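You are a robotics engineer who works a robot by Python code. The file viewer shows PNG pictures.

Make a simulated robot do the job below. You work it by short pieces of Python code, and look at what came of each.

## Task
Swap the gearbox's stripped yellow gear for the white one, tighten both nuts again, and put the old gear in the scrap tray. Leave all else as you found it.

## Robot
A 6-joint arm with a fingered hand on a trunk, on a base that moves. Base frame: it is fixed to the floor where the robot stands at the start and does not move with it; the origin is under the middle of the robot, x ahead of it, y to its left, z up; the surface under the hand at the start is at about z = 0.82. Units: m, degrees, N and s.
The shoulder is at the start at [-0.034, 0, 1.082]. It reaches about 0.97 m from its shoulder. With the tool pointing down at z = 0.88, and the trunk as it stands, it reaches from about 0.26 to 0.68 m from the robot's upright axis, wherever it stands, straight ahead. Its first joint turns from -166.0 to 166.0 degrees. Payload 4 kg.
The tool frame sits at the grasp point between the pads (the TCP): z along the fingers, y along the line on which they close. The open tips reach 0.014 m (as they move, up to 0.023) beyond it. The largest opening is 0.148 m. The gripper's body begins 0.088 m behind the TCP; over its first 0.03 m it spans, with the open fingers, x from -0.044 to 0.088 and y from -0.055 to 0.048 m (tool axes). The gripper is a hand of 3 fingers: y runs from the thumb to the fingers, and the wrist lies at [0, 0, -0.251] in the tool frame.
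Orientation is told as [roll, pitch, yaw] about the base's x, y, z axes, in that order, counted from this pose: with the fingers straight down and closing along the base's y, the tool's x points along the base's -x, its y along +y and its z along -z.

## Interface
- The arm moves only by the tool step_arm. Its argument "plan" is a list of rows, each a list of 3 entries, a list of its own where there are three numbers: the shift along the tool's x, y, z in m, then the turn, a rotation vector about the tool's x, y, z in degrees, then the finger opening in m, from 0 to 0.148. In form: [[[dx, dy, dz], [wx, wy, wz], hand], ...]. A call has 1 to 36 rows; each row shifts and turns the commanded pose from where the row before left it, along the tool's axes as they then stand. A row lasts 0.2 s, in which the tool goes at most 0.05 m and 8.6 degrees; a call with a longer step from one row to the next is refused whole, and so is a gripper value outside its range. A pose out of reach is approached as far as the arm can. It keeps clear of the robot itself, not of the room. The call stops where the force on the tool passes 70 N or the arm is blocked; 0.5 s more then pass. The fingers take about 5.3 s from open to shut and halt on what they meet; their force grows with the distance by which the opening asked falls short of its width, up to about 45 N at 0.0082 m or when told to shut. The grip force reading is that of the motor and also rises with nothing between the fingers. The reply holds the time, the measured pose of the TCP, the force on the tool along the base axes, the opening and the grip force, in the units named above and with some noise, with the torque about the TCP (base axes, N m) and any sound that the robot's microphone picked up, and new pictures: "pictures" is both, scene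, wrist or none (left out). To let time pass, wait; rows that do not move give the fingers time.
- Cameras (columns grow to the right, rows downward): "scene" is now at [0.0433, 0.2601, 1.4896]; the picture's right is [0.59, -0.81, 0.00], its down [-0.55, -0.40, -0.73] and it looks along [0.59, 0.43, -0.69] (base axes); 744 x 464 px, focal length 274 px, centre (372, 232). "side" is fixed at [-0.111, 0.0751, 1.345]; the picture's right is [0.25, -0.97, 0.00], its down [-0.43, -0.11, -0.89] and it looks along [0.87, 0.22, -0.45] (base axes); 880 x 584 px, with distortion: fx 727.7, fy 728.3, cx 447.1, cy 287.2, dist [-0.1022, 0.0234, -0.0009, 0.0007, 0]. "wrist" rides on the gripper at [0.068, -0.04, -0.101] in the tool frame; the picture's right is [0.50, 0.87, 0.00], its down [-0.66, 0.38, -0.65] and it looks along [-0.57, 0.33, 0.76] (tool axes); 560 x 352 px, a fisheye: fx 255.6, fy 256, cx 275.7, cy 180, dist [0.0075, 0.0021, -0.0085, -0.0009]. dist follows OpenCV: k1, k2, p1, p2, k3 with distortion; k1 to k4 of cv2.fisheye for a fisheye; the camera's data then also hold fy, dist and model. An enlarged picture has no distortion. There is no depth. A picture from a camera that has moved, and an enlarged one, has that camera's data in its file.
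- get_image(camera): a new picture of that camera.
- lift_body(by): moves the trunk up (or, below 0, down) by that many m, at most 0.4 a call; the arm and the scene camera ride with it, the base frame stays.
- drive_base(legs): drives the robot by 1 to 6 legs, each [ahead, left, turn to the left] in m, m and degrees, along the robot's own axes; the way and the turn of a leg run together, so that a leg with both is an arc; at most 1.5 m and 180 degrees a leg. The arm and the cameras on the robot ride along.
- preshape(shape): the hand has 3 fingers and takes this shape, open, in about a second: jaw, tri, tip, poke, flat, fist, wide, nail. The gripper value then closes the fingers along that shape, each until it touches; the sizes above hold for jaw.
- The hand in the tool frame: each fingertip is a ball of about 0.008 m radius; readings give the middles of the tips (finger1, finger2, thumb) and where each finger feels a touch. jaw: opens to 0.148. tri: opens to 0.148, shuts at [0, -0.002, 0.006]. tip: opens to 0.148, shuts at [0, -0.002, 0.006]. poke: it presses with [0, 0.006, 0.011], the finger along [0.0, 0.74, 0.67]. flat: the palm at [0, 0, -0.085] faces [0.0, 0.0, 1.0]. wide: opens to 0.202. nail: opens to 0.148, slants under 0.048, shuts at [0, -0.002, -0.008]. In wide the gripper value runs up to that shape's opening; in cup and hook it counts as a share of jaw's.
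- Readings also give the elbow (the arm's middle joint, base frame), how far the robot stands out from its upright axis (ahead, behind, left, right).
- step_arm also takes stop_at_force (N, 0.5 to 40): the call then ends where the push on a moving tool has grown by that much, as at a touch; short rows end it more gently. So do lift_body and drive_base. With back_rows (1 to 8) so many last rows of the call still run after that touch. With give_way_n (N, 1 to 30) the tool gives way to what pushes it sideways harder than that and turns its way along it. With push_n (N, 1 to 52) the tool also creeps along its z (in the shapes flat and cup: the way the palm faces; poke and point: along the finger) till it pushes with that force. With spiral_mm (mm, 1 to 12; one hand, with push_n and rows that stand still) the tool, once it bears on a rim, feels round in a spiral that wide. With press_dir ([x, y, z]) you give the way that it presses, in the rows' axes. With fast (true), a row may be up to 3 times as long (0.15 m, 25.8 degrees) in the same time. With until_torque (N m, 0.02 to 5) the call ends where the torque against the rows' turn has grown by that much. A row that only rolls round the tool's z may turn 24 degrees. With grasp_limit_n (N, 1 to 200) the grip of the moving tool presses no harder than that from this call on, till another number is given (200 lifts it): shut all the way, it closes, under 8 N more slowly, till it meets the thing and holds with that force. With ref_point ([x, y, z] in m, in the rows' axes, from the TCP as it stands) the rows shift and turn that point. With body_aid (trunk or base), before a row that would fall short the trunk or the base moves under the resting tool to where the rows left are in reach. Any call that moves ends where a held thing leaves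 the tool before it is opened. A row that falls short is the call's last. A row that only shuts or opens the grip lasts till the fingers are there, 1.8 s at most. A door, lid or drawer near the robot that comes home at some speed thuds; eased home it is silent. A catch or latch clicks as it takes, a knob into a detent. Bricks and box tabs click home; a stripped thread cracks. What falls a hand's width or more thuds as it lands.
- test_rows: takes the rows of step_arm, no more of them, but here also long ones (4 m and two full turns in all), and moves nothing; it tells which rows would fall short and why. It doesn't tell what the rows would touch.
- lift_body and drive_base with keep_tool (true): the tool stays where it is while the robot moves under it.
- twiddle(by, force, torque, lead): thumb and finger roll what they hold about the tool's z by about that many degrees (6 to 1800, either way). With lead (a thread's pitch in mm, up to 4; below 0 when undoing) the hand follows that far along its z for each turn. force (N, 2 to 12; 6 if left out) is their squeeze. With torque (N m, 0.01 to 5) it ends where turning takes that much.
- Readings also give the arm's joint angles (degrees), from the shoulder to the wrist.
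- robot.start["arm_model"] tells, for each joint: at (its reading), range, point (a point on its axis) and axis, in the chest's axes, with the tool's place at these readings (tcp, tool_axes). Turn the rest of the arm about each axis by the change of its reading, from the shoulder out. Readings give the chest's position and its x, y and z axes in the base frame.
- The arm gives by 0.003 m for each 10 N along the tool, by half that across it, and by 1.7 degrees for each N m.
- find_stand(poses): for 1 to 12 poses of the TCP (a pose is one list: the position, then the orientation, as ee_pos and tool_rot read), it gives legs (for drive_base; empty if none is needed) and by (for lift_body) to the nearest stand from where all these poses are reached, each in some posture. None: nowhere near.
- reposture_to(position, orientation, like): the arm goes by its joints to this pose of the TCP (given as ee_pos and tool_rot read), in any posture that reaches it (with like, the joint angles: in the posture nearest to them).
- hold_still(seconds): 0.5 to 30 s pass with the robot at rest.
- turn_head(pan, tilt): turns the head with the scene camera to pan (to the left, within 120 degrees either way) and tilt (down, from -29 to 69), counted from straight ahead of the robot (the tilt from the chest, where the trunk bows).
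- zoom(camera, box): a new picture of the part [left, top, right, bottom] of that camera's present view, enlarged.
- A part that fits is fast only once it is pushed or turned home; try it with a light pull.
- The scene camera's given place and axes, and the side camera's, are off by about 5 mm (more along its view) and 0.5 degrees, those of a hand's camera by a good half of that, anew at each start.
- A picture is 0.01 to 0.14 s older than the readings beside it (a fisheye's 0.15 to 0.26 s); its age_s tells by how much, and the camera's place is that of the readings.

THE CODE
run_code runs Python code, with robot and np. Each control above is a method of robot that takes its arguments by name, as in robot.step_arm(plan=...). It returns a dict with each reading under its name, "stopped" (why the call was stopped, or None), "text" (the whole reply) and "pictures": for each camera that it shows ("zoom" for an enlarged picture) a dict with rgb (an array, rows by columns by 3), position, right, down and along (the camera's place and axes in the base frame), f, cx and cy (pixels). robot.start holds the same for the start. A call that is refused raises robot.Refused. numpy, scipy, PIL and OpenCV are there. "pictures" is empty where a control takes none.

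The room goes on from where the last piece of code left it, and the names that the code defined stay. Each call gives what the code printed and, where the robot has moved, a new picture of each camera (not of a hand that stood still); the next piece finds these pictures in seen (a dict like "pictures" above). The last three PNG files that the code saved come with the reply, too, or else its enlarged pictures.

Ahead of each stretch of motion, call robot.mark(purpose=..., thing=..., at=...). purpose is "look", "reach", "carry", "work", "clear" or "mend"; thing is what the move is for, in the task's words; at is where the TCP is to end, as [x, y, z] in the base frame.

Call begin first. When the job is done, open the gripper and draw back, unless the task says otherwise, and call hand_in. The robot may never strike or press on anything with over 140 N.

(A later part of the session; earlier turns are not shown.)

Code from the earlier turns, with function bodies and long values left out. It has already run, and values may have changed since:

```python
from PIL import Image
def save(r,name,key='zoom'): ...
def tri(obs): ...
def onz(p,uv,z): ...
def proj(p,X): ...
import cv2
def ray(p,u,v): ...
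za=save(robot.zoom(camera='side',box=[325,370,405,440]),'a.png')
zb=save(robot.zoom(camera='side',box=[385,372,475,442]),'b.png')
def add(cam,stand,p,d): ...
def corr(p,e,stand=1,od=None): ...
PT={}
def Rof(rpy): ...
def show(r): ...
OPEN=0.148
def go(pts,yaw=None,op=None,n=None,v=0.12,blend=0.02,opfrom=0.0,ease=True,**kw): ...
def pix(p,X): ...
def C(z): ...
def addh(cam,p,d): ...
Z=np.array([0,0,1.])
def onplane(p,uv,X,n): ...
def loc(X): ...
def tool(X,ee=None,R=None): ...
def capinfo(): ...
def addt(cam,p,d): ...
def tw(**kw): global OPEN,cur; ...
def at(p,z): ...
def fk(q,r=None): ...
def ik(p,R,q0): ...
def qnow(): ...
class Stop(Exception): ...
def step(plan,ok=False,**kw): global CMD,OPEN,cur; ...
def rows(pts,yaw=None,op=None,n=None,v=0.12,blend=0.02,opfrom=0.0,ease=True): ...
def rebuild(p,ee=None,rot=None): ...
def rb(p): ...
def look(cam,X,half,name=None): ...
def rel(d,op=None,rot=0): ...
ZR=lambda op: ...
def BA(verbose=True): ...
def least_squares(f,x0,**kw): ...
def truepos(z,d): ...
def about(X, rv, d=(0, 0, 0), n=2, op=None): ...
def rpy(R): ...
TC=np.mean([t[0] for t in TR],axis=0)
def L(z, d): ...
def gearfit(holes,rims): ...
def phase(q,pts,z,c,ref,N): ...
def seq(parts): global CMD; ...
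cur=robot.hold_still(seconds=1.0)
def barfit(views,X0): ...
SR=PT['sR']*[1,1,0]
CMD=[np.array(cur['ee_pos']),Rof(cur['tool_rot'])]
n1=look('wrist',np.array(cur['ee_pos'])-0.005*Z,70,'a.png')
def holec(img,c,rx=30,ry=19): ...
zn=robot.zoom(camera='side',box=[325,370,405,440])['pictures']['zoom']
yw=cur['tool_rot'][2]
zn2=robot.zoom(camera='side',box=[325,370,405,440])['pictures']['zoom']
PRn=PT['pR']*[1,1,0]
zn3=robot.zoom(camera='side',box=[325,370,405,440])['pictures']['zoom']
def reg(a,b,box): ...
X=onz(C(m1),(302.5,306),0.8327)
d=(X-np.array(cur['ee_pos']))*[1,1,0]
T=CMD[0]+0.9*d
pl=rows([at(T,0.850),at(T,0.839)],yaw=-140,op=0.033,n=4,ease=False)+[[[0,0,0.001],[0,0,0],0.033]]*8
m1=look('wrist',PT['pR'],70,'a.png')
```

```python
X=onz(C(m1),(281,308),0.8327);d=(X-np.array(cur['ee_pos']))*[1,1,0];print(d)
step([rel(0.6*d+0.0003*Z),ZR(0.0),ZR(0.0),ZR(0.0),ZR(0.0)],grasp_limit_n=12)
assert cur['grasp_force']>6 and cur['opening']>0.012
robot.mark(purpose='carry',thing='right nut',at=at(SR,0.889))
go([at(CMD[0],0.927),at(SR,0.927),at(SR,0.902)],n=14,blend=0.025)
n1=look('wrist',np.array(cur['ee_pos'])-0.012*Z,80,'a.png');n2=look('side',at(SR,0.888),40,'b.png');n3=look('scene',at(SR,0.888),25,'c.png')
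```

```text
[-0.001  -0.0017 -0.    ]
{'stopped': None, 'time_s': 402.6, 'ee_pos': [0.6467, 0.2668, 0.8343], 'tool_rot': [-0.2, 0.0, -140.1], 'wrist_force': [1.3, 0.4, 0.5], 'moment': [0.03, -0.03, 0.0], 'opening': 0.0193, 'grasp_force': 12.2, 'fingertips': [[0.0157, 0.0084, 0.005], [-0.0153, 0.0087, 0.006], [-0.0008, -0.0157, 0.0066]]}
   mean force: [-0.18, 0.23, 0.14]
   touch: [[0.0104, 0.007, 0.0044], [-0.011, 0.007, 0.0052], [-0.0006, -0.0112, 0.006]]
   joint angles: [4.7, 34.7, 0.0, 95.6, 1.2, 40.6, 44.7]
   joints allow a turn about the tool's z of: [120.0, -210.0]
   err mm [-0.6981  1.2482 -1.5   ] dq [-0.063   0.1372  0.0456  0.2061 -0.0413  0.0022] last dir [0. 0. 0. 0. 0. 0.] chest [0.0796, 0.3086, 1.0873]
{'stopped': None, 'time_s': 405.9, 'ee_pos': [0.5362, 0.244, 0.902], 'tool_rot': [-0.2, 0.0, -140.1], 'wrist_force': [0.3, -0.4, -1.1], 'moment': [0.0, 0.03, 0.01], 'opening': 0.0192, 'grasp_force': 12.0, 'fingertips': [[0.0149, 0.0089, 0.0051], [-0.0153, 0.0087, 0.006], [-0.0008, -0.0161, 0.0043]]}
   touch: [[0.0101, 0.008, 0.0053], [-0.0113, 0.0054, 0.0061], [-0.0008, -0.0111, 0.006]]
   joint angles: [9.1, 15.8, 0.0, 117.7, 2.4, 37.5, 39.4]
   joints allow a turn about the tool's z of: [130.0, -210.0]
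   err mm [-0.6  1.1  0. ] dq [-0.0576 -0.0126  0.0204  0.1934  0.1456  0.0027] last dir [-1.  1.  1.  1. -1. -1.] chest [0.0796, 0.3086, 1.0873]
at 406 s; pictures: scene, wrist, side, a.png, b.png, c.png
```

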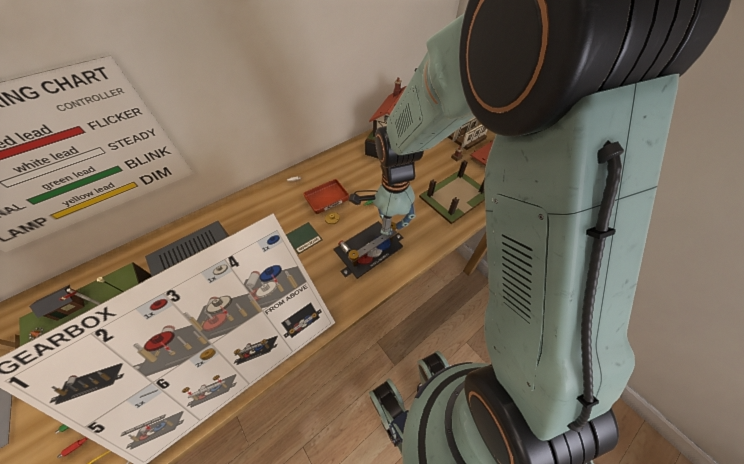

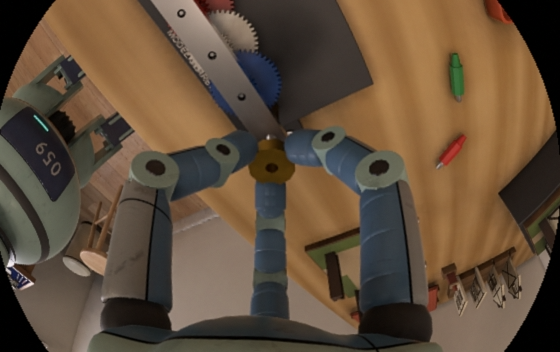

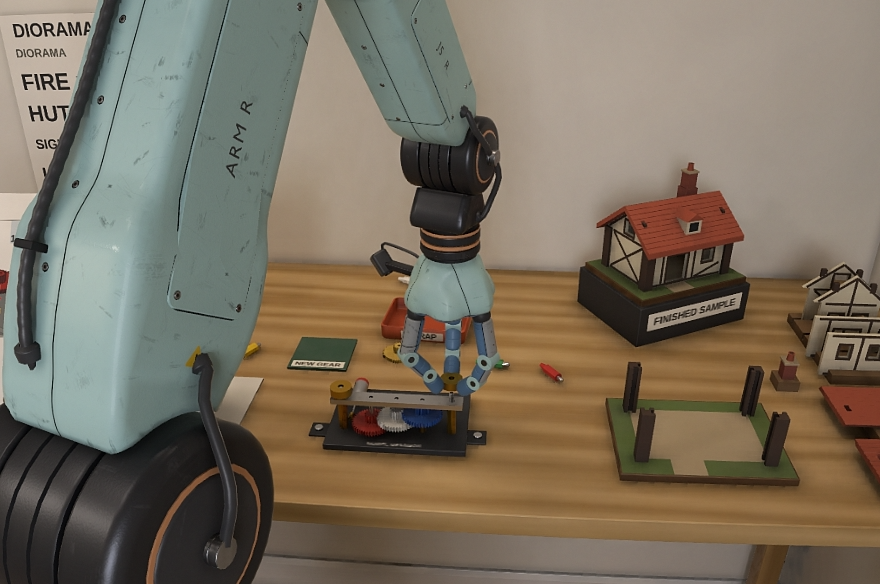

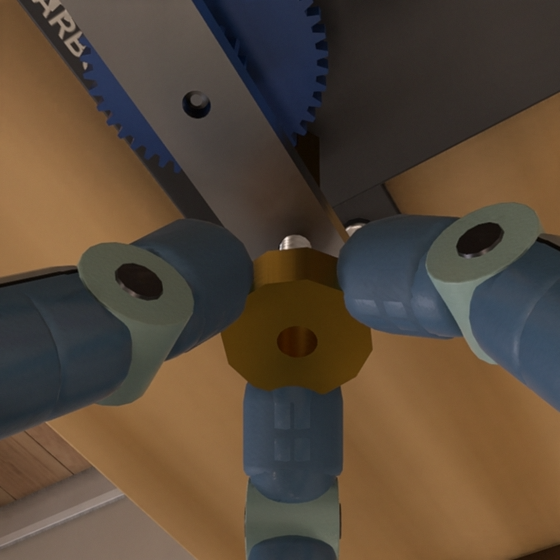

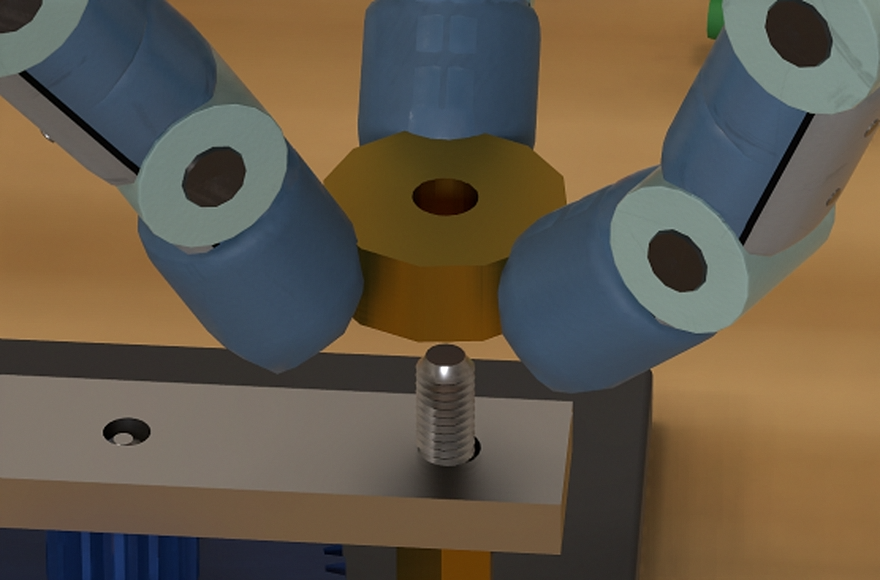

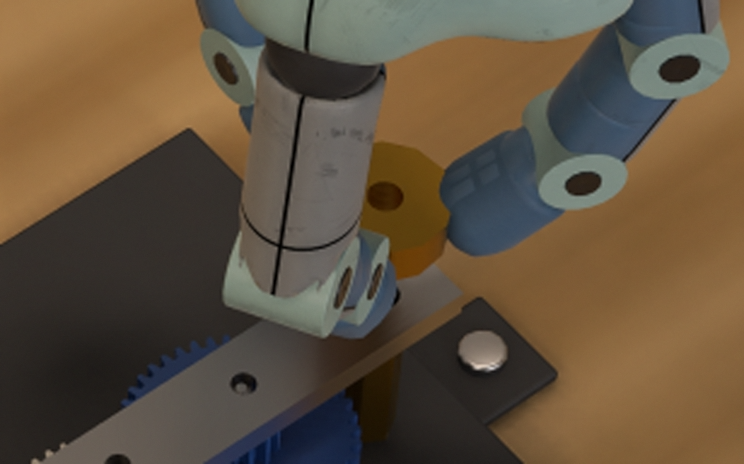

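```python
hw,hs,hc=(L(n1,{'t3':(197.5,100)}),(296.5,341.5)),(L(n2,{'sR':(445.5,355.5)}),(445,196.5)),(L(n3,{'bR':(483,350)}),(384.5,195.5))
print(tri([hs,hc]),tri([hs,hw]),tri([hw,hs,hc]))
X=tri([hw,hs,hc])[0];d=(PT['sR']-X)*[1,1,0];print(d)
assert np.linalg.norm(d)<0.002
drop=X[2]-0.8862;print(drop)
pl,RG=seq([(0*Z,d-0.004*Z,2),(0*Z,-(drop-0.004+0.0025)*Z,11)])
step(pl,stop_at_force=2.5,ok=True);CMD[1]=RG
n1=look('wrist',np.array(cur['ee_pos'])-0.005*Z,70,'a.png');zr=robot.zoom(camera='side',box=[385,372,475,442])['pictures']['zoom'];Image.fromarray(zr['rgb']).save('b.png')
```

```text
wrist shift [ 0.6137  1.7321 -0.7447] res 0.018752665306739788
side shift [-0.0591  0.08   -0.054 ] res 0.000921648180614877
scene shift [-0.0171 -0.0255  0.0011] res 0.00030529209374346257
(array([0.5381, 0.2432, 0.8994]), [0.1, 0.1]) (array([0.5374, 0.2431, 0.8997]), [0.0, 0.0]) (array([0.5376, 0.2432, 0.8998]), [0.2, 0.2, 0.3])
[-0.0008 -0.0003 -0.    ]
0.013617163461755566
{'stopped': "stopped in row 12: the force on the tool changed by as much as was asked; the commanded pose now lies on the row's line, as far along as the tool got", 'time_s': 408.8, 'ee_pos': [0.5355, 0.2434, 0.8882], 'tool_rot': [-0.2, -0.1, -140.1], 'wrist_force': [0.0, -0.2, -1.8], 'moment': [-0.02, -0.01, 0.0], 'opening': 0.0193, 'grasp_force': 12.3, 'fingertips': [[0.0149, 0.0089, 0.0051], [-0.0146, 0.0095, 0.0059], [-0.0006, -0.0157, 0.0061]]}
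   touch: [[0.0095, 0.0077, 0.0043], [-0.0114, 0.0057, 0.0054], [-0.0007, -0.0113, 0.0061]]
   joint angles: [9.2, 17.3, 0.0, 118.2, 2.6, 35.5, 39.2]
   joints allow a turn about the tool's z of: [130.0, -210.0]
   stopped in row 12: the force on the tool changed by as much as was asked; the commanded pose now lies on the row's line, as far along as the tool got
at 409 s; pictures: scene, wrist, side, a.png, b.png
```

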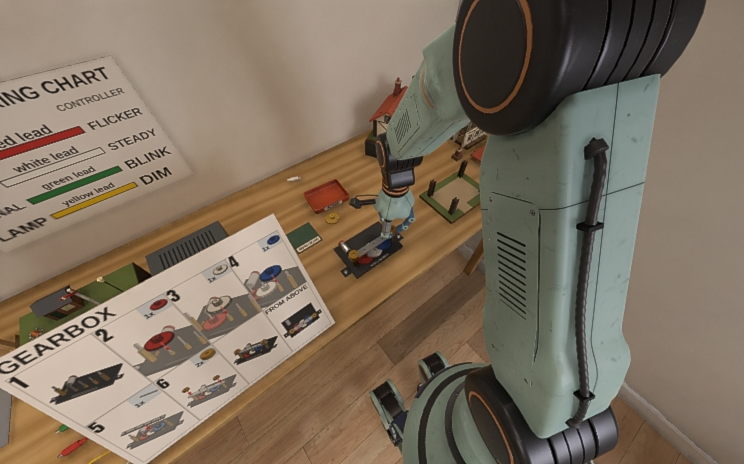

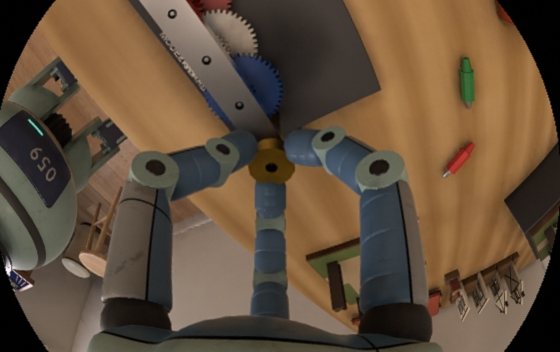

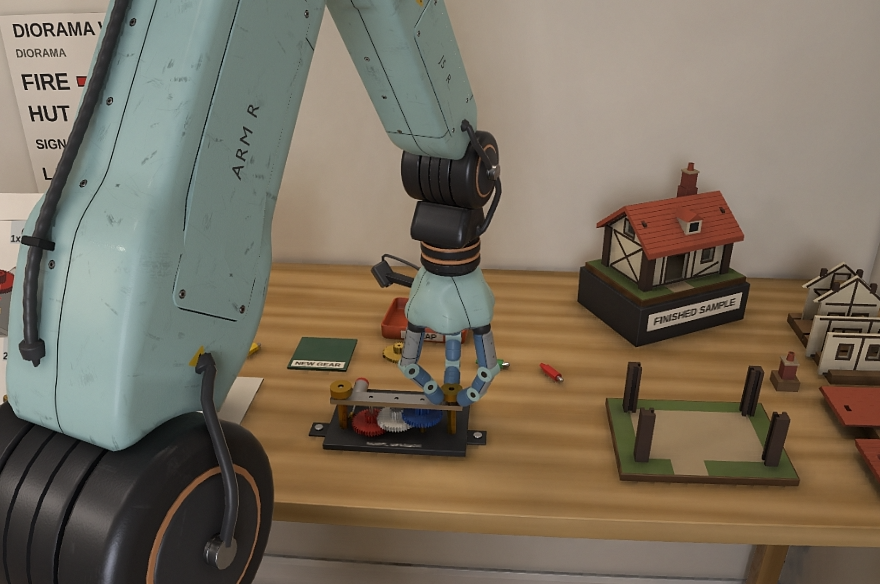

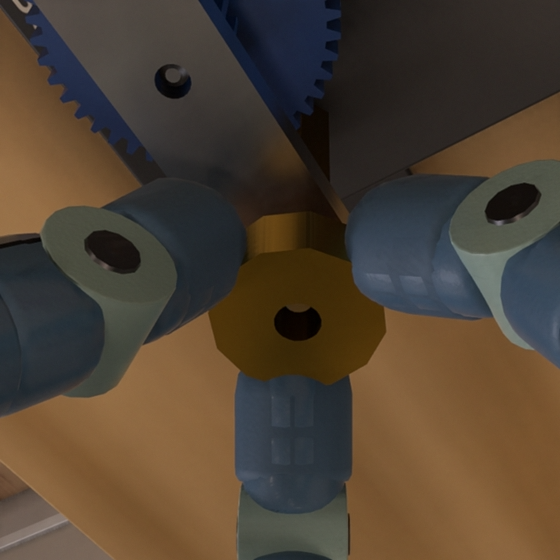

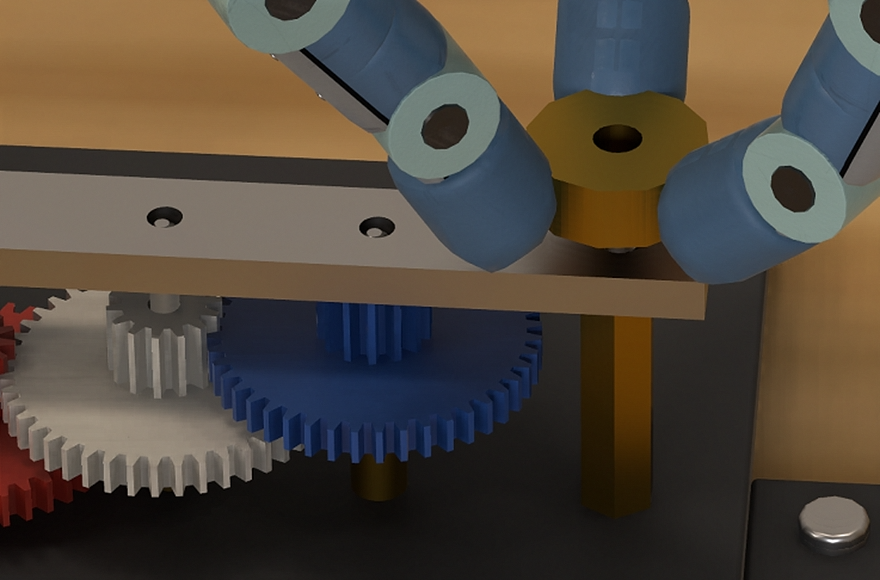

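```python
robot.mark(purpose='work',thing='right nut',at=at(SR,0.8865))
tw(by=1440,lead=0.6,force=12,torque=0.25)
CMD=[np.array(cur['ee_pos']),Rof(cur['tool_rot'])]
n1=look('wrist',np.array(cur['ee_pos'])-0.005*Z,70,'a.png');zr=robot.zoom(camera='side',box=[385,372,475,442])['pictures']['zoom'];Image.fromarray(zr['rgb']).save('b.png')
```

```text
{'stopped': None, 'time_s': 474.1, 'ee_pos': [0.5333, 0.244, 0.8853], 'tool_rot': [-0.2, -1.4, 143.4], 'wrist_force': [0.8, 0.2, -1.1], 'moment': [0.0, 0.0, 0.01], 'opening': 0.0277, 'grasp_force': 0.0, 'fingertips': [[0.0184, 0.01, 0.0054], [-0.0145, 0.0069, 0.0044], [0.0, -0.0203, 0.0054]]}
   mean force: [0.17, 0.88, -0.52]
   joint angles: [9.6, 17.9, 0.0, 117.8, 3.9, 36.3, 114.1]
   fingers rolled: 958.0
   strokes: 10
at 474 s; pictures: scene, wrist, side, a.png, b.png
```

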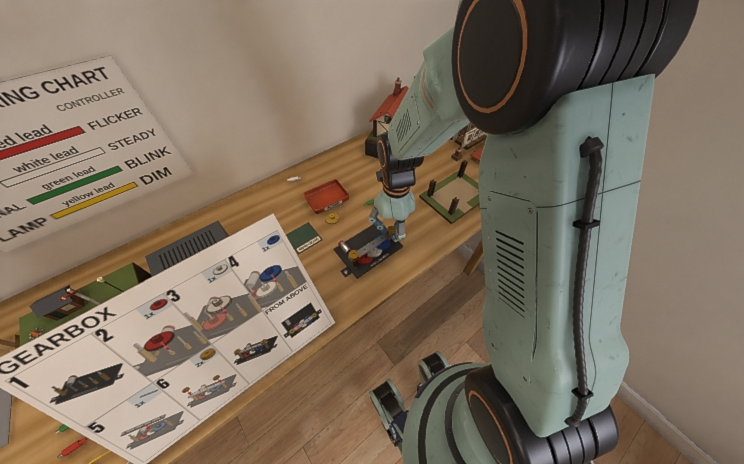

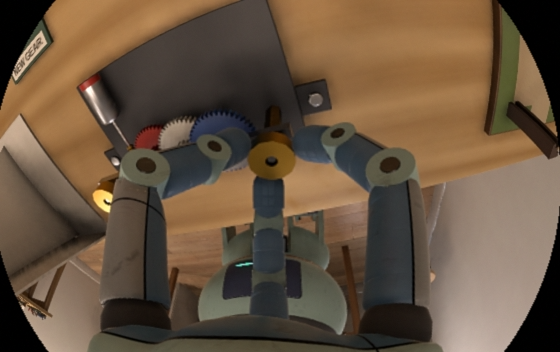

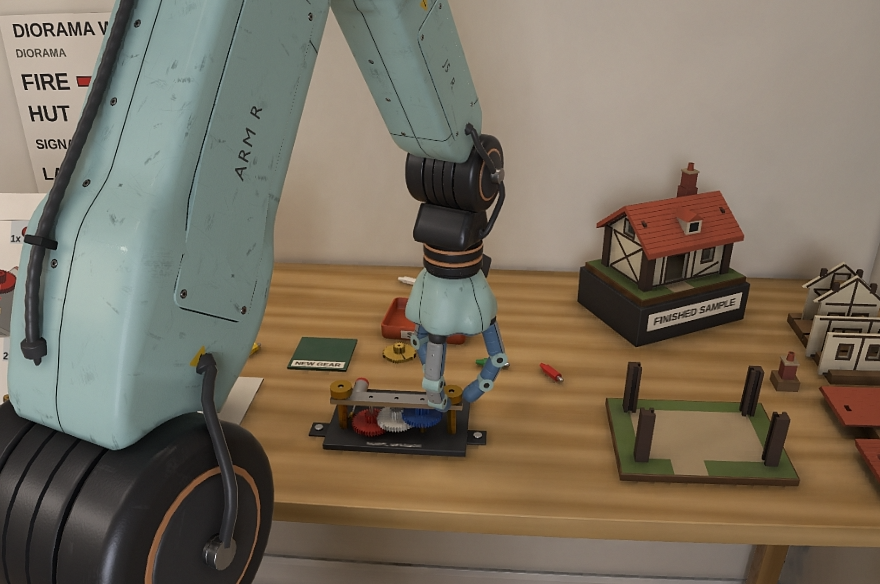

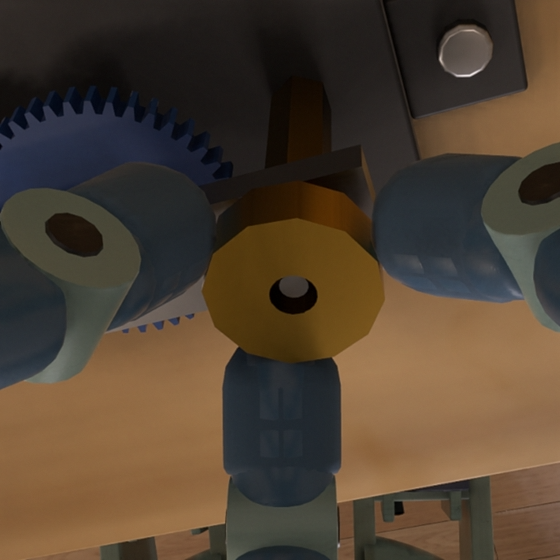

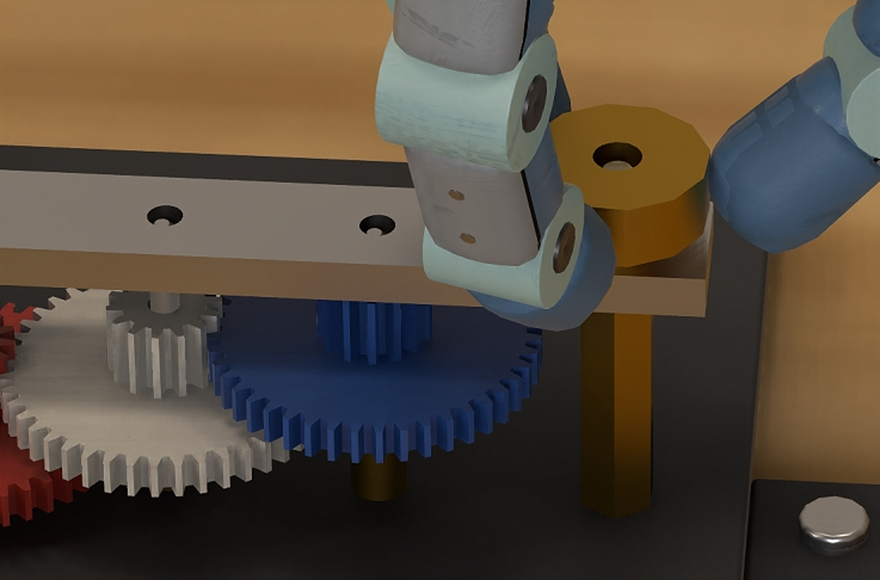

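```python
print(holec(zb['rgb'],(617,157)),holec(zr['rgb'],(617,156)))
X=onz(C(n1),(293.5,295.5),0.8833);d=(X-np.array(cur['ee_pos']))*[1,1,0];print(X,d)
pl=[ZR(0.036)]+rows([CMD[0]+d+0.001*Z],yaw=cur['tool_rot'][2]+6,op=0.036,n=1)+[[[0,0,0],[0,0,-w],0.036] for w in (14,22,24,24,24,24,22,16,6)]
step(pl)
n1=look('wrist',np.array(cur['ee_pos'])-0.005*Z,70,'a.png');n2=look('side',PT['nutR'],50,'b.png')
```

```text
[616.96 156.83  27.69  49.54 143.06 170.81] [616.91 155.85  27.32  49.7  141.81 169.44]
[0.5347 0.2424 0.8833] [ 0.0014 -0.0016 -0.    ]
{'stopped': None, 'time_s': 476.9, 'ee_pos': [0.5365, 0.2416, 0.8862], 'tool_rot': [0.1, -0.1, -34.6], 'wrist_force': [0.1, 0.3, -0.6], 'moment': [0.02, 0.02, 0.01], 'opening': 0.0355, 'grasp_force': 0.2, 'fingertips': [[0.0235, 0.0135, 0.0057], [-0.0228, 0.0131, 0.0058], [0.0004, -0.0259, 0.0066]]}
   joint angles: [9.5, 17.4, 0.0, 118.5, 2.8, 34.8, -67.0]
   joints allow a turn about the tool's z of: [240.0, -100.0]
   err mm [ 1.8058 -0.8057 -0.1   ] dq [ 0.098   0.1526 -0.2583  0.1126 -0.0225 -0.1865] last dir [-1.  1. -1.  0.  1. -1.] chest [0.0796, 0.3086, 1.0873]
at 477 s; pictures: scene, wrist, side, a.png, b.png
```

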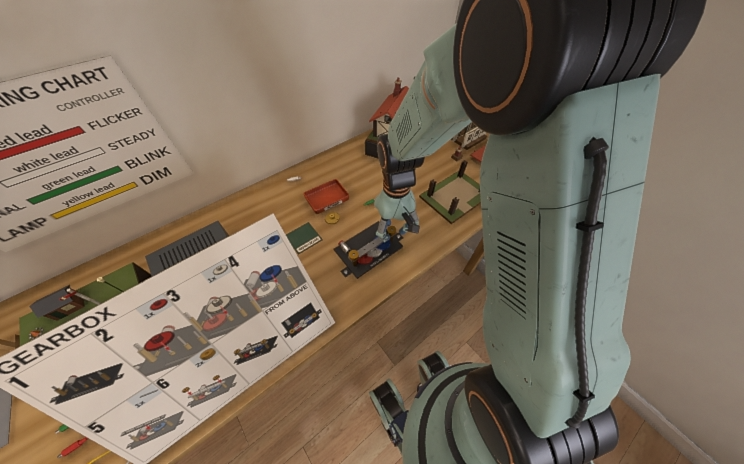

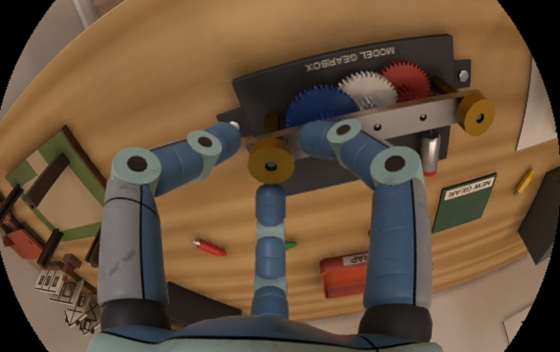

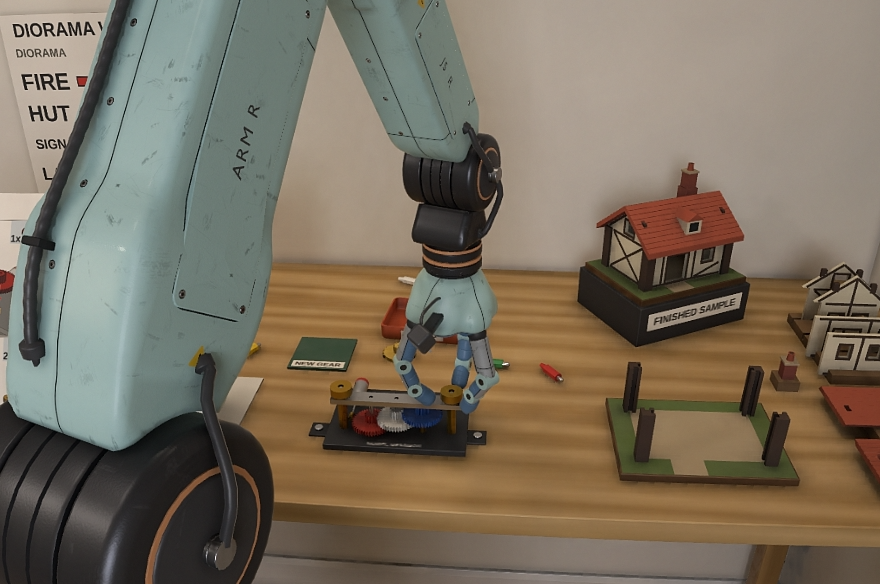

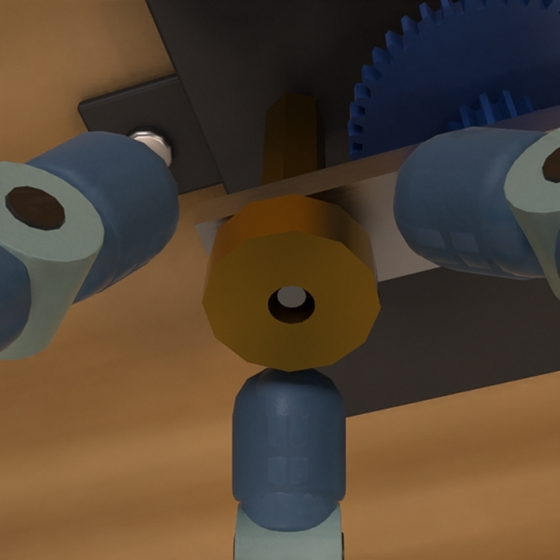

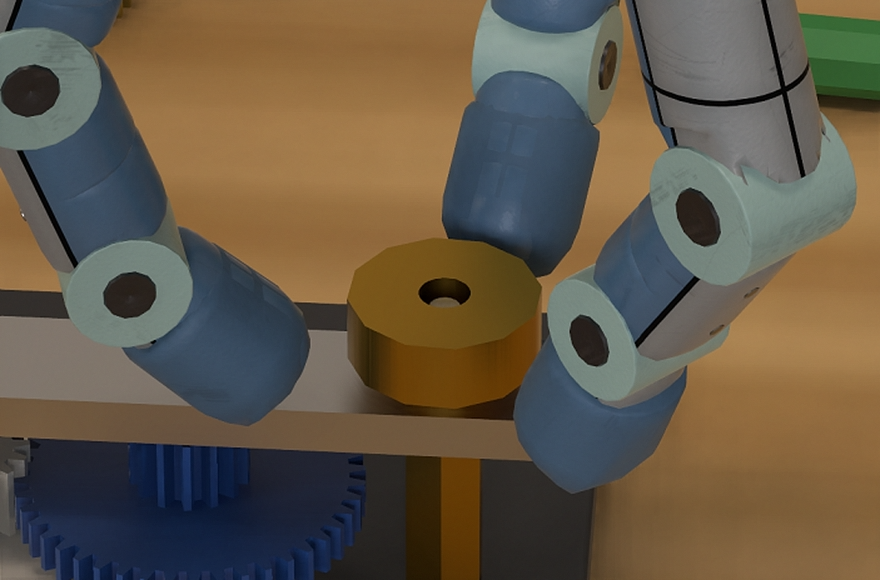

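```python
X=onz(C(n1),(291.5,305),0.8833);d=(X-np.array(cur['ee_pos']))*[1,1,0];print(X,d)
step([rel(0.75*d+0.0003*Z,0.0)]+[ZR(0.0)]*5,grasp_limit_n=16)
assert cur['grasp_force']>6
step([[[0,0,0],[0,0,6],0.0]]*10+[[[0,0,0],[0,0,5],0.0]]*24+[ZR(0.0)]*2,until_torque=0.28,ok=True)
n1=look('wrist',np.array(cur['ee_pos'])-0.005*Z,70,'a.png');zr2=robot.zoom(camera='side',box=[385,372,475,442])['pictures']['zoom'];Image.fromarray(zr2['rgb']).save('b.png')
```

```text
[0.5389 0.2425 0.8833] [ 0.0024  0.0009 -0.    ]
{'stopped': None, 'time_s': 478.6, 'ee_pos': [0.5375, 0.242, 0.8867], 'tool_rot': [0.0, -0.1, -34.7], 'wrist_force': [-0.1, -1.6, 0.3], 'moment': [0.0, 0.02, 0.01], 'opening': 0.02, 'grasp_force': 15.9, 'fingertips': [[0.0149, 0.0086, 0.005], [-0.0139, 0.0069, 0.0046], [0.0002, -0.0167, 0.0055]]}
   mean force: [-0.13, -1.34, 0.18]
   touch: [[0.0109, 0.0058, 0.005], [-0.0088, 0.006, 0.0048], [0.0011, -0.012, 0.0061]]
   joint angles: [9.4, 17.7, 0.0, 118.2, 2.7, 34.9, -66.6]
   joints allow a turn about the tool's z of: [240.0, -100.0]
   err mm [ 1.0097 -1.117   0.1   ] dq [ 0.1039  0.0717 -0.1553 -0.046  -0.0048  0.0374] last dir [0. 0. 0. 0. 0. 0.] chest [0.0796, 0.3084, 1.0873]
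{'stopped': 'stopped in row 29: the torque grew by the amount asked; the commanded pose is now the measured one', 'time_s': 485.8, 'ee_pos': [0.5384, 0.2426, 0.8854], 'tool_rot': [0.0, -0.4, 176.0], 'wrist_force': [1.5, -0.2, -0.4], 'moment': [0.01, 0.03, 0.29], 'opening': 0.0189, 'grasp_force': 16.3, 'fingertips': [[0.0139, 0.0073, 0.0049], [-0.0171, 0.0082, 0.0059], [0.0004, -0.0164, 0.0062]]}
   touch: [[0.0094, 0.0059, 0.0047], [-0.0139, 0.0051, 0.0069], [-0.0007, -0.0114, 0.0064]]
   joint angles: [9.1, 17.9, 0.0, 117.7, 2.3, 35.4, 83.2]
   joints allow a turn about the tool's z of: [90.0, -250.0]
   stopped in row 29: the torque grew by the amount asked; the commanded pose is now the measured one
at 486 s; pictures: scene, wrist, side, a.png, b.png
```

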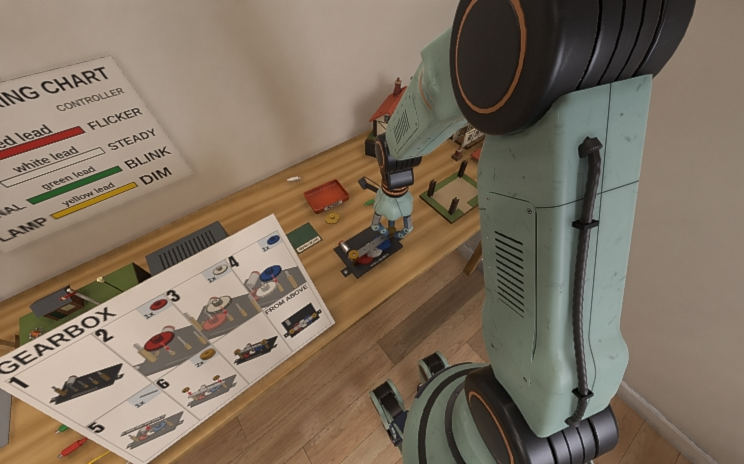

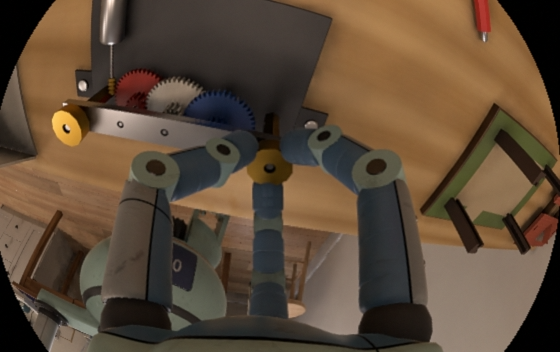

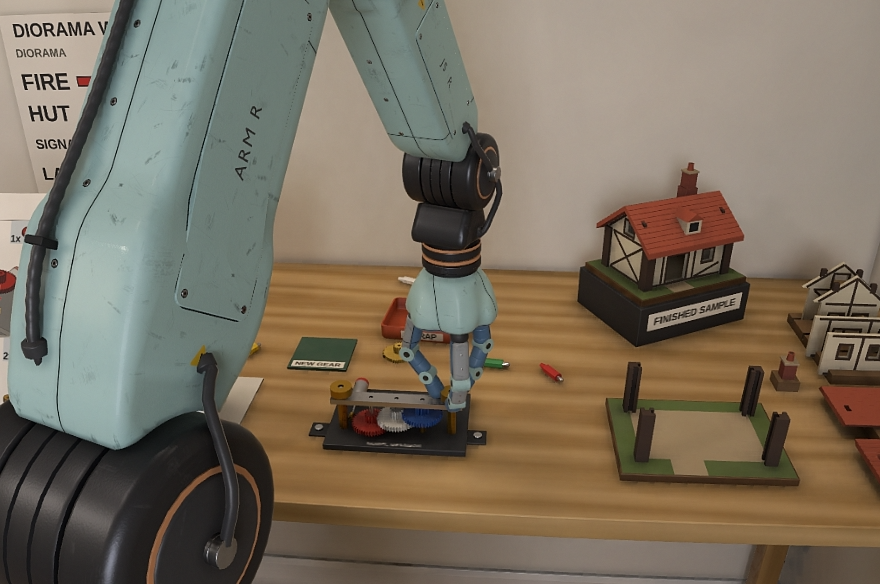

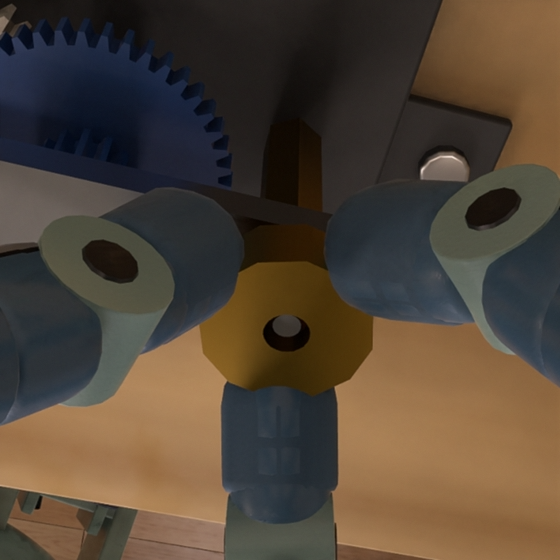

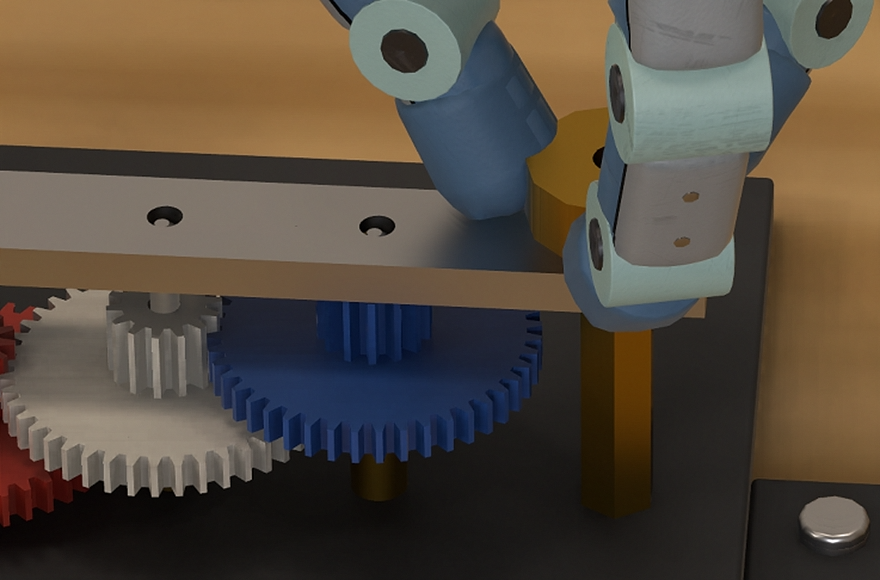

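```python
robot.mark(purpose='clear',thing='right nut',at=at(CMD[0],0.91))
step([ZR(0.036),rel([0,0,0.0005],0.036),ZR(0.036)])
assert cur['grasp_force']<1
YG=np.array([0.6922,0.3553,0])
robot.mark(purpose='reach',thing='yellow gear',at=at(YG,0.84))
go([at(CMD[0],0.925),at(YG,0.90),at(YG,0.858)],yaw=170,op=0.02,opfrom=0.35,n=13,blend=0.025)
m1=look('wrist',PT['Y'],70,'a.png');zr2=robot.zoom(camera='side',box=[385,372,475,442])['pictures']['zoom'];Image.fromarray(zr2['rgb']).save('b.png')
print(holec(zb['rgb'],(617,157)),holec(zr2['rgb'],(617,157)),reg(zb['rgb'],zr2['rgb'],(700,400,875,575)))
```

```text
{'stopped': None, 'time_s': 487.2, 'ee_pos': [0.5371, 0.2433, 0.8868], 'tool_rot': [0.1, -0.4, 175.6], 'wrist_force': [-0.3, -0.3, -0.2], 'moment': [0.01, 0.01, -0.02], 'opening': 0.0369, 'grasp_force': 0.1, 'fingertips': [[0.0241, 0.0126, 0.0053], [-0.0234, 0.013, 0.0062], [-0.0007, -0.0257, 0.0067]]}
   joint angles: [9.1, 17.7, 0.0, 117.8, 2.3, 35.5, 83.7]
   joints allow a turn about the tool's z of: [90.0, -250.0]
   err mm [-1.3  0.7  0.9] dq [-0.1214 -0.2584  0.2591 -0.1983 -0.0152  0.6812] last dir [ 1. -1. -1. -1.  1.  1.] chest [0.0795, 0.3087, 1.0873]
{'stopped': None, 'time_s': 490.1, 'ee_pos': [0.6902, 0.3546, 0.8589], 'tool_rot': [0.3, -0.2, 169.6], 'wrist_force': [1.0, 0.0, 0.4], 'moment': [0.0, 0.02, 0.03], 'opening': 0.0196, 'grasp_force': 0.1, 'fingertips': [[0.0156, 0.0088, 0.0062], [-0.0147, 0.0098, 0.0057], [-0.0002, -0.0179, 0.0056]]}
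   joint angles: [-4.6, 37.6, 0.0, 84.6, -1.3, 48.6, 105.9]
   joints allow a turn about the tool's z of: [60.0, -270.0]
   err mm [-2.  -0.7  0.9] dq [-0.0516 -0.1948  0.2214 -0.3235  0.2483  0.6644] last dir [ 1.  1.  1. -1. -1.  1.] chest [0.0796, 0.3086, 1.0873]
[616.96 156.83  27.69  49.54 143.06 170.81] [616.85 157.15  27.66  49.59 143.44 171.06] [0.0742 0.0698]
at 490 s; pictures: scene, wrist, side, a.png, b.png
```

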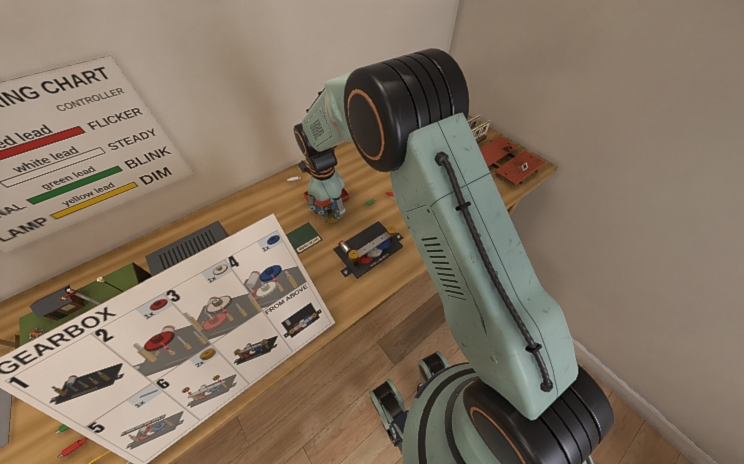

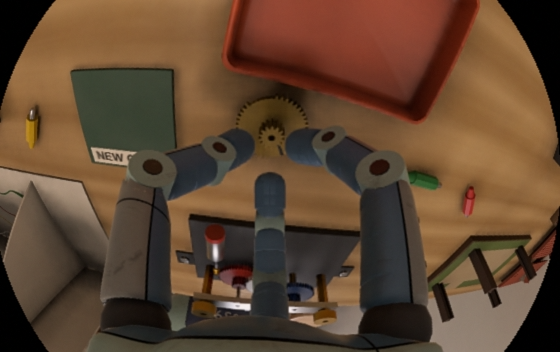

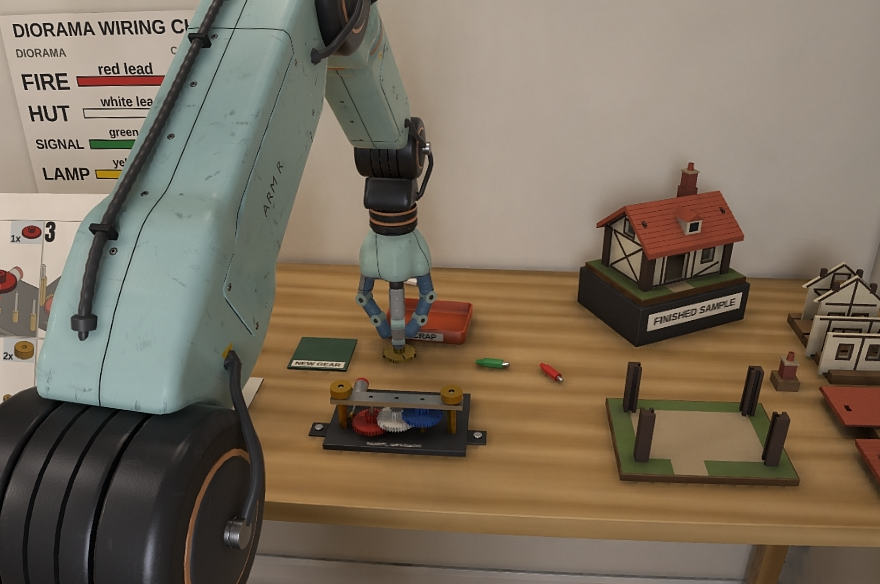

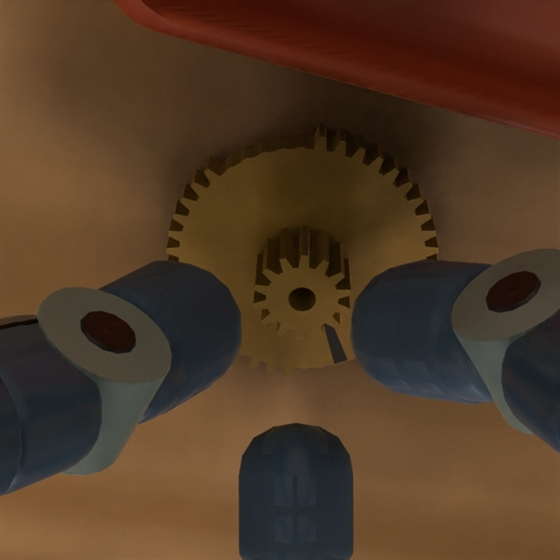

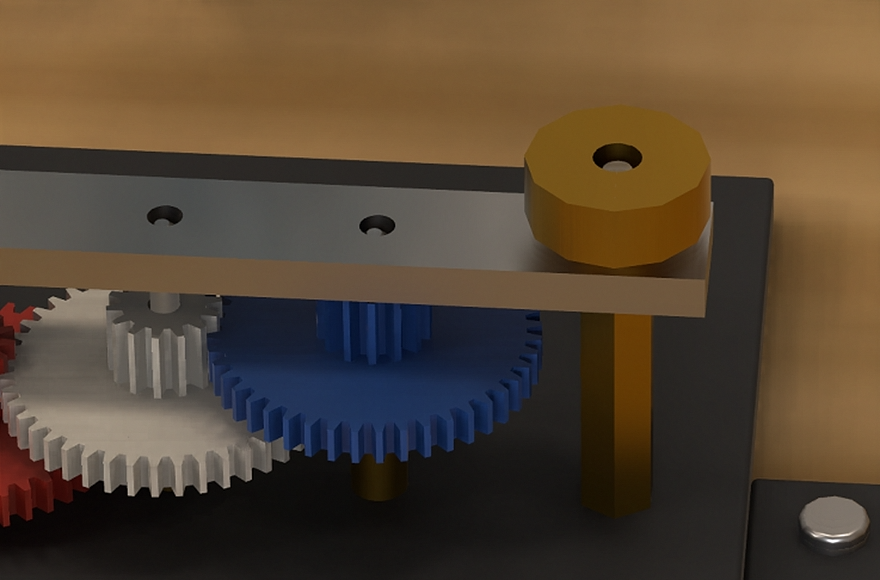

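```python
X=onz(C(m1),(302,299),0.8348);d=(X-np.array(cur['ee_pos']))*[1,1,0];print(X,d)
T=CMD[0]+0.9*d
pl=rows([at(T,0.850),at(T,0.843)],n=4,ease=False)+[[[0,0,0.001],[0,0,0],OPEN]]*9
step(pl,stop_at_force=1.5,ok=True)
CMD[1]=Rof([0,0,170])
m1=look('wrist',PT['Y'],70,'a.png');m3=look('scene',PT['Y'],30,'b.png')
TT=TC*[1,1,0]
print(robot.test_rows(plan=rows([at(CMD[0],0.885),at(TT,0.885),at(TT,0.842)],n=10))['text'])
```

```text
[0.6926 0.3541 0.8348] [ 0.0024 -0.0005 -0.    ]
{'stopped': "stopped in row 10: the force on the tool changed by as much as was asked; the commanded pose now lies on the row's line, as far along as the tool got", 'time_s': 492.6, 'ee_pos': [0.6939, 0.3541, 0.841], 'tool_rot': [0.2, -0.1, 169.6], 'wrist_force': [-0.5, -0.5, 0.2], 'moment': [0.01, 0.03, -0.01], 'opening': 0.02, 'grasp_force': 0.3, 'fingertips': [[0.0156, 0.0088, 0.0062], [-0.0147, 0.0098, 0.0057], [-0.0002, -0.0179, 0.0056]]}
   touch: [-, -, [0.0006, -0.0181, 0.0144]]
   joint angles: [-4.4, 39.7, 0.0, 83.9, -1.3, 47.2, 105.7]
   joints allow a turn about the tool's z of: [60.0, -270.0]
   stopped in row 10: the force on the tool changed by as much as was asked; the commanded pose now lies on the row's line, as far along as the tool got
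every row is in reach
fingertips at the last pose, as now bent (base frame): [[0.789, 0.327, 0.835], [0.76, 0.333, 0.835], [0.779, 0.356, 0.835]]
at 493 s; pictures: scene, wrist, side, a.png, b.png
```

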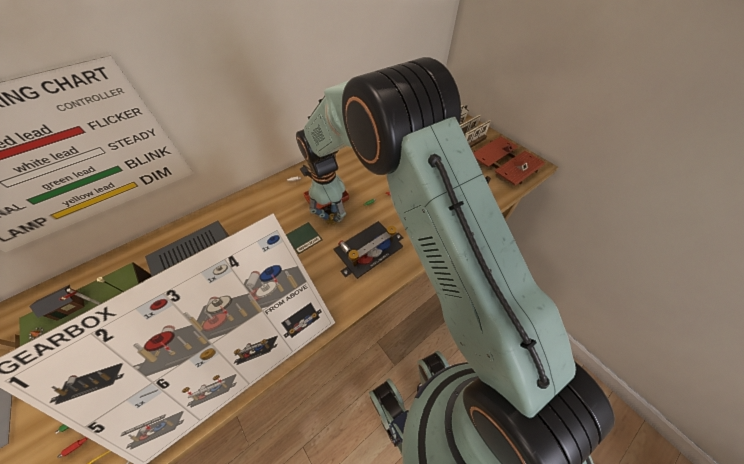

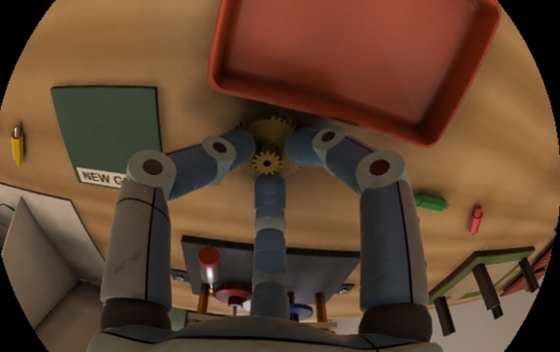

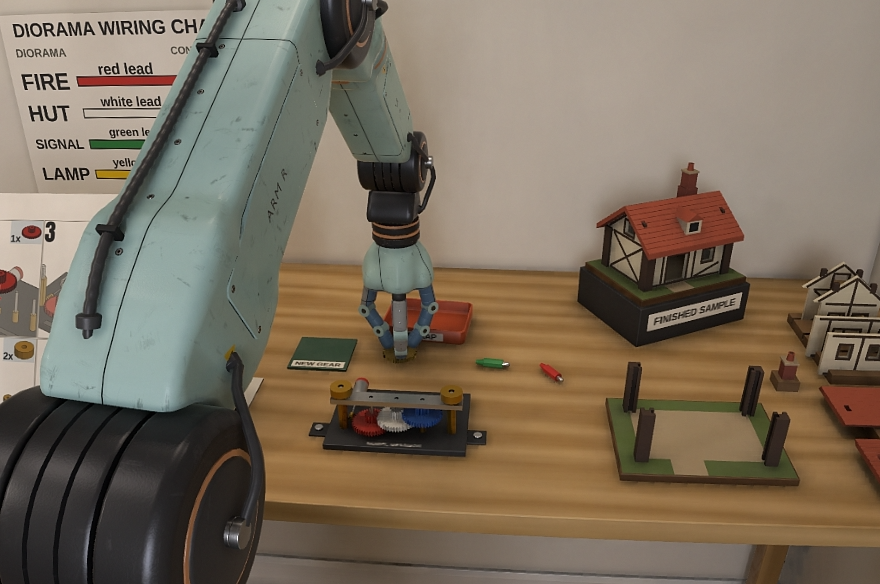

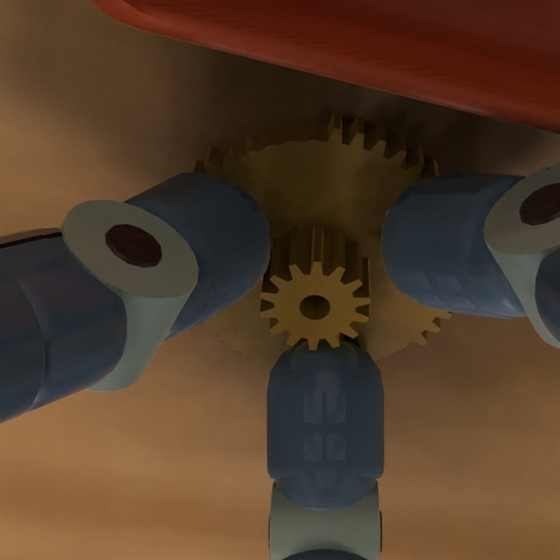

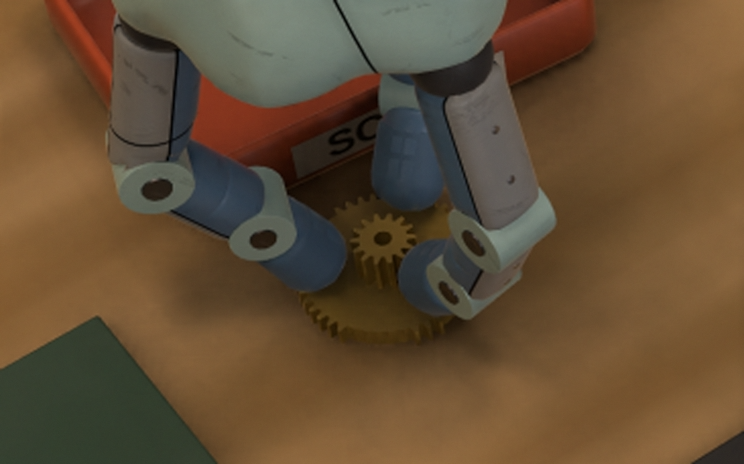

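```python
X=onz(C(m1),(314.5,306.5),0.8356);d=(X-np.array(cur['ee_pos']))*[1,1,0];print(d)
step([rel(0.7*d-0.0003*Z),ZR(0.0),ZR(0.0),ZR(0.0),ZR(0.0)],grasp_limit_n=8)
assert cur['grasp_force']>4 and cur['opening']>0.006
robot.mark(purpose='carry',thing='yellow gear',at=at(TT,0.843))
go([at(CMD[0],0.887),at(TT,0.887),at(TT,0.852)],n=12,blend=0.018)
assert cur['grasp_force']>4 and cur['opening']>0.006
step([rel([0,0,-0.002])]*2+[rel([0,0,-0.0012])]*10,stop_at_force=1.5,ok=True)
CMD[1]=Rof([0,0,170])
m1=look('wrist',np.array(cur['ee_pos'])-0.005*Z,110,'a.png');m3=look('scene',TC,35,'b.png')
```

```text
[-0.0024  0.0002 -0.    ]
{'stopped': None, 'time_s': 494.3, 'ee_pos': [0.6916, 0.355, 0.8398], 'tool_rot': [0.3, -0.1, 169.6], 'wrist_force': [-0.2, 0.4, -0.3], 'moment': [-0.03, 0.0, -0.02], 'opening': 0.0092, 'grasp_force': 8.2, 'fingertips': [[0.0113, 0.0054, 0.0062], [-0.0097, 0.0058, 0.0049], [0.0, -0.0109, 0.0066]]}
   mean force: [-0.05, -0.36, 0.02]
   touch: [[0.0054, 0.0041, 0.0057], [-0.0041, 0.0035, 0.0051], [-0.0002, -0.0056, 0.0062]]
   joint angles: [-4.5, 39.5, 0.0, 84.3, -1.3, 46.9, 105.8]
   joints allow a turn about the tool's z of: [60.0, -270.0]
   err mm [-0.6465  0.7402 -0.9   ] dq [-0.1924  0.1117 -0.0438 -0.4024  0.1132  0.8658] last dir [0. 0. 0. 0. 0. 0.] chest [0.0796, 0.3086, 1.0873]
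{'stopped': None, 'time_s': 497.0, 'ee_pos': [0.777, 0.3406, 0.8502], 'tool_rot': [0.3, -0.2, 169.6], 'wrist_force': [0.0, -0.5, 0.4], 'moment': [0.01, -0.02, 0.03], 'opening': 0.0092, 'grasp_force': 7.8, 'fingertips': [[0.0113, 0.0054, 0.0062], [-0.0099, 0.0062, 0.006], [0.0, -0.0109, 0.0066]]}
   touch: [[0.0053, 0.0027, 0.0062], [-0.0058, 0.0032, 0.0067], [0.0, -0.0057, 0.0062]]
   joint angles: [-2.5, 51.4, 0.0, 57.3, -0.8, 62.0, 103.3]
   joints allow a turn about the tool's z of: [70.0, -270.0]
   err mm [ 0.9719  1.1379 -1.8   ] dq [-0.1882  0.5802 -0.8784 -0.3104  0.5644  0.7278] last dir [ 1.  1.  1. -1. -1.  1.] chest [0.0796, 0.3087, 1.0873]
{'stopped': "stopped in row 7: the force on the tool changed by as much as was asked; the commanded pose now lies on the row's line, as far along as the tool got", 'time_s': 498.9, 'ee_pos': [0.7762, 0.3386, 0.8438], 'tool_rot': [0.2, -0.1, 169.6], 'wrist_force': [0.4, 0.0, -0.3], 'moment': [0.04, -0.01, 0.03], 'opening': 0.0092, 'grasp_force': 8.2, 'fingertips': [[0.0106, 0.0058, 0.0048], [-0.0099, 0.0062, 0.006], [0.0, -0.0103, 0.0051]]}
   touch: [[0.0059, 0.0028, 0.0054], [-0.0054, 0.0034, 0.0061], [0.0005, -0.0062, 0.005]]
   joint angles: [-2.5, 51.9, 0.0, 57.6, -0.7, 61.1, 103.3]
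   joints allow a turn about the tool's z of: [70.0, -270.0]
   stopped in row 7: the force on the tool changed by as much as was asked; the commanded pose now lies on the row's line, as far along as the tool got
at 499 s; pictures: scene, wrist, side, a.png, b.png
```

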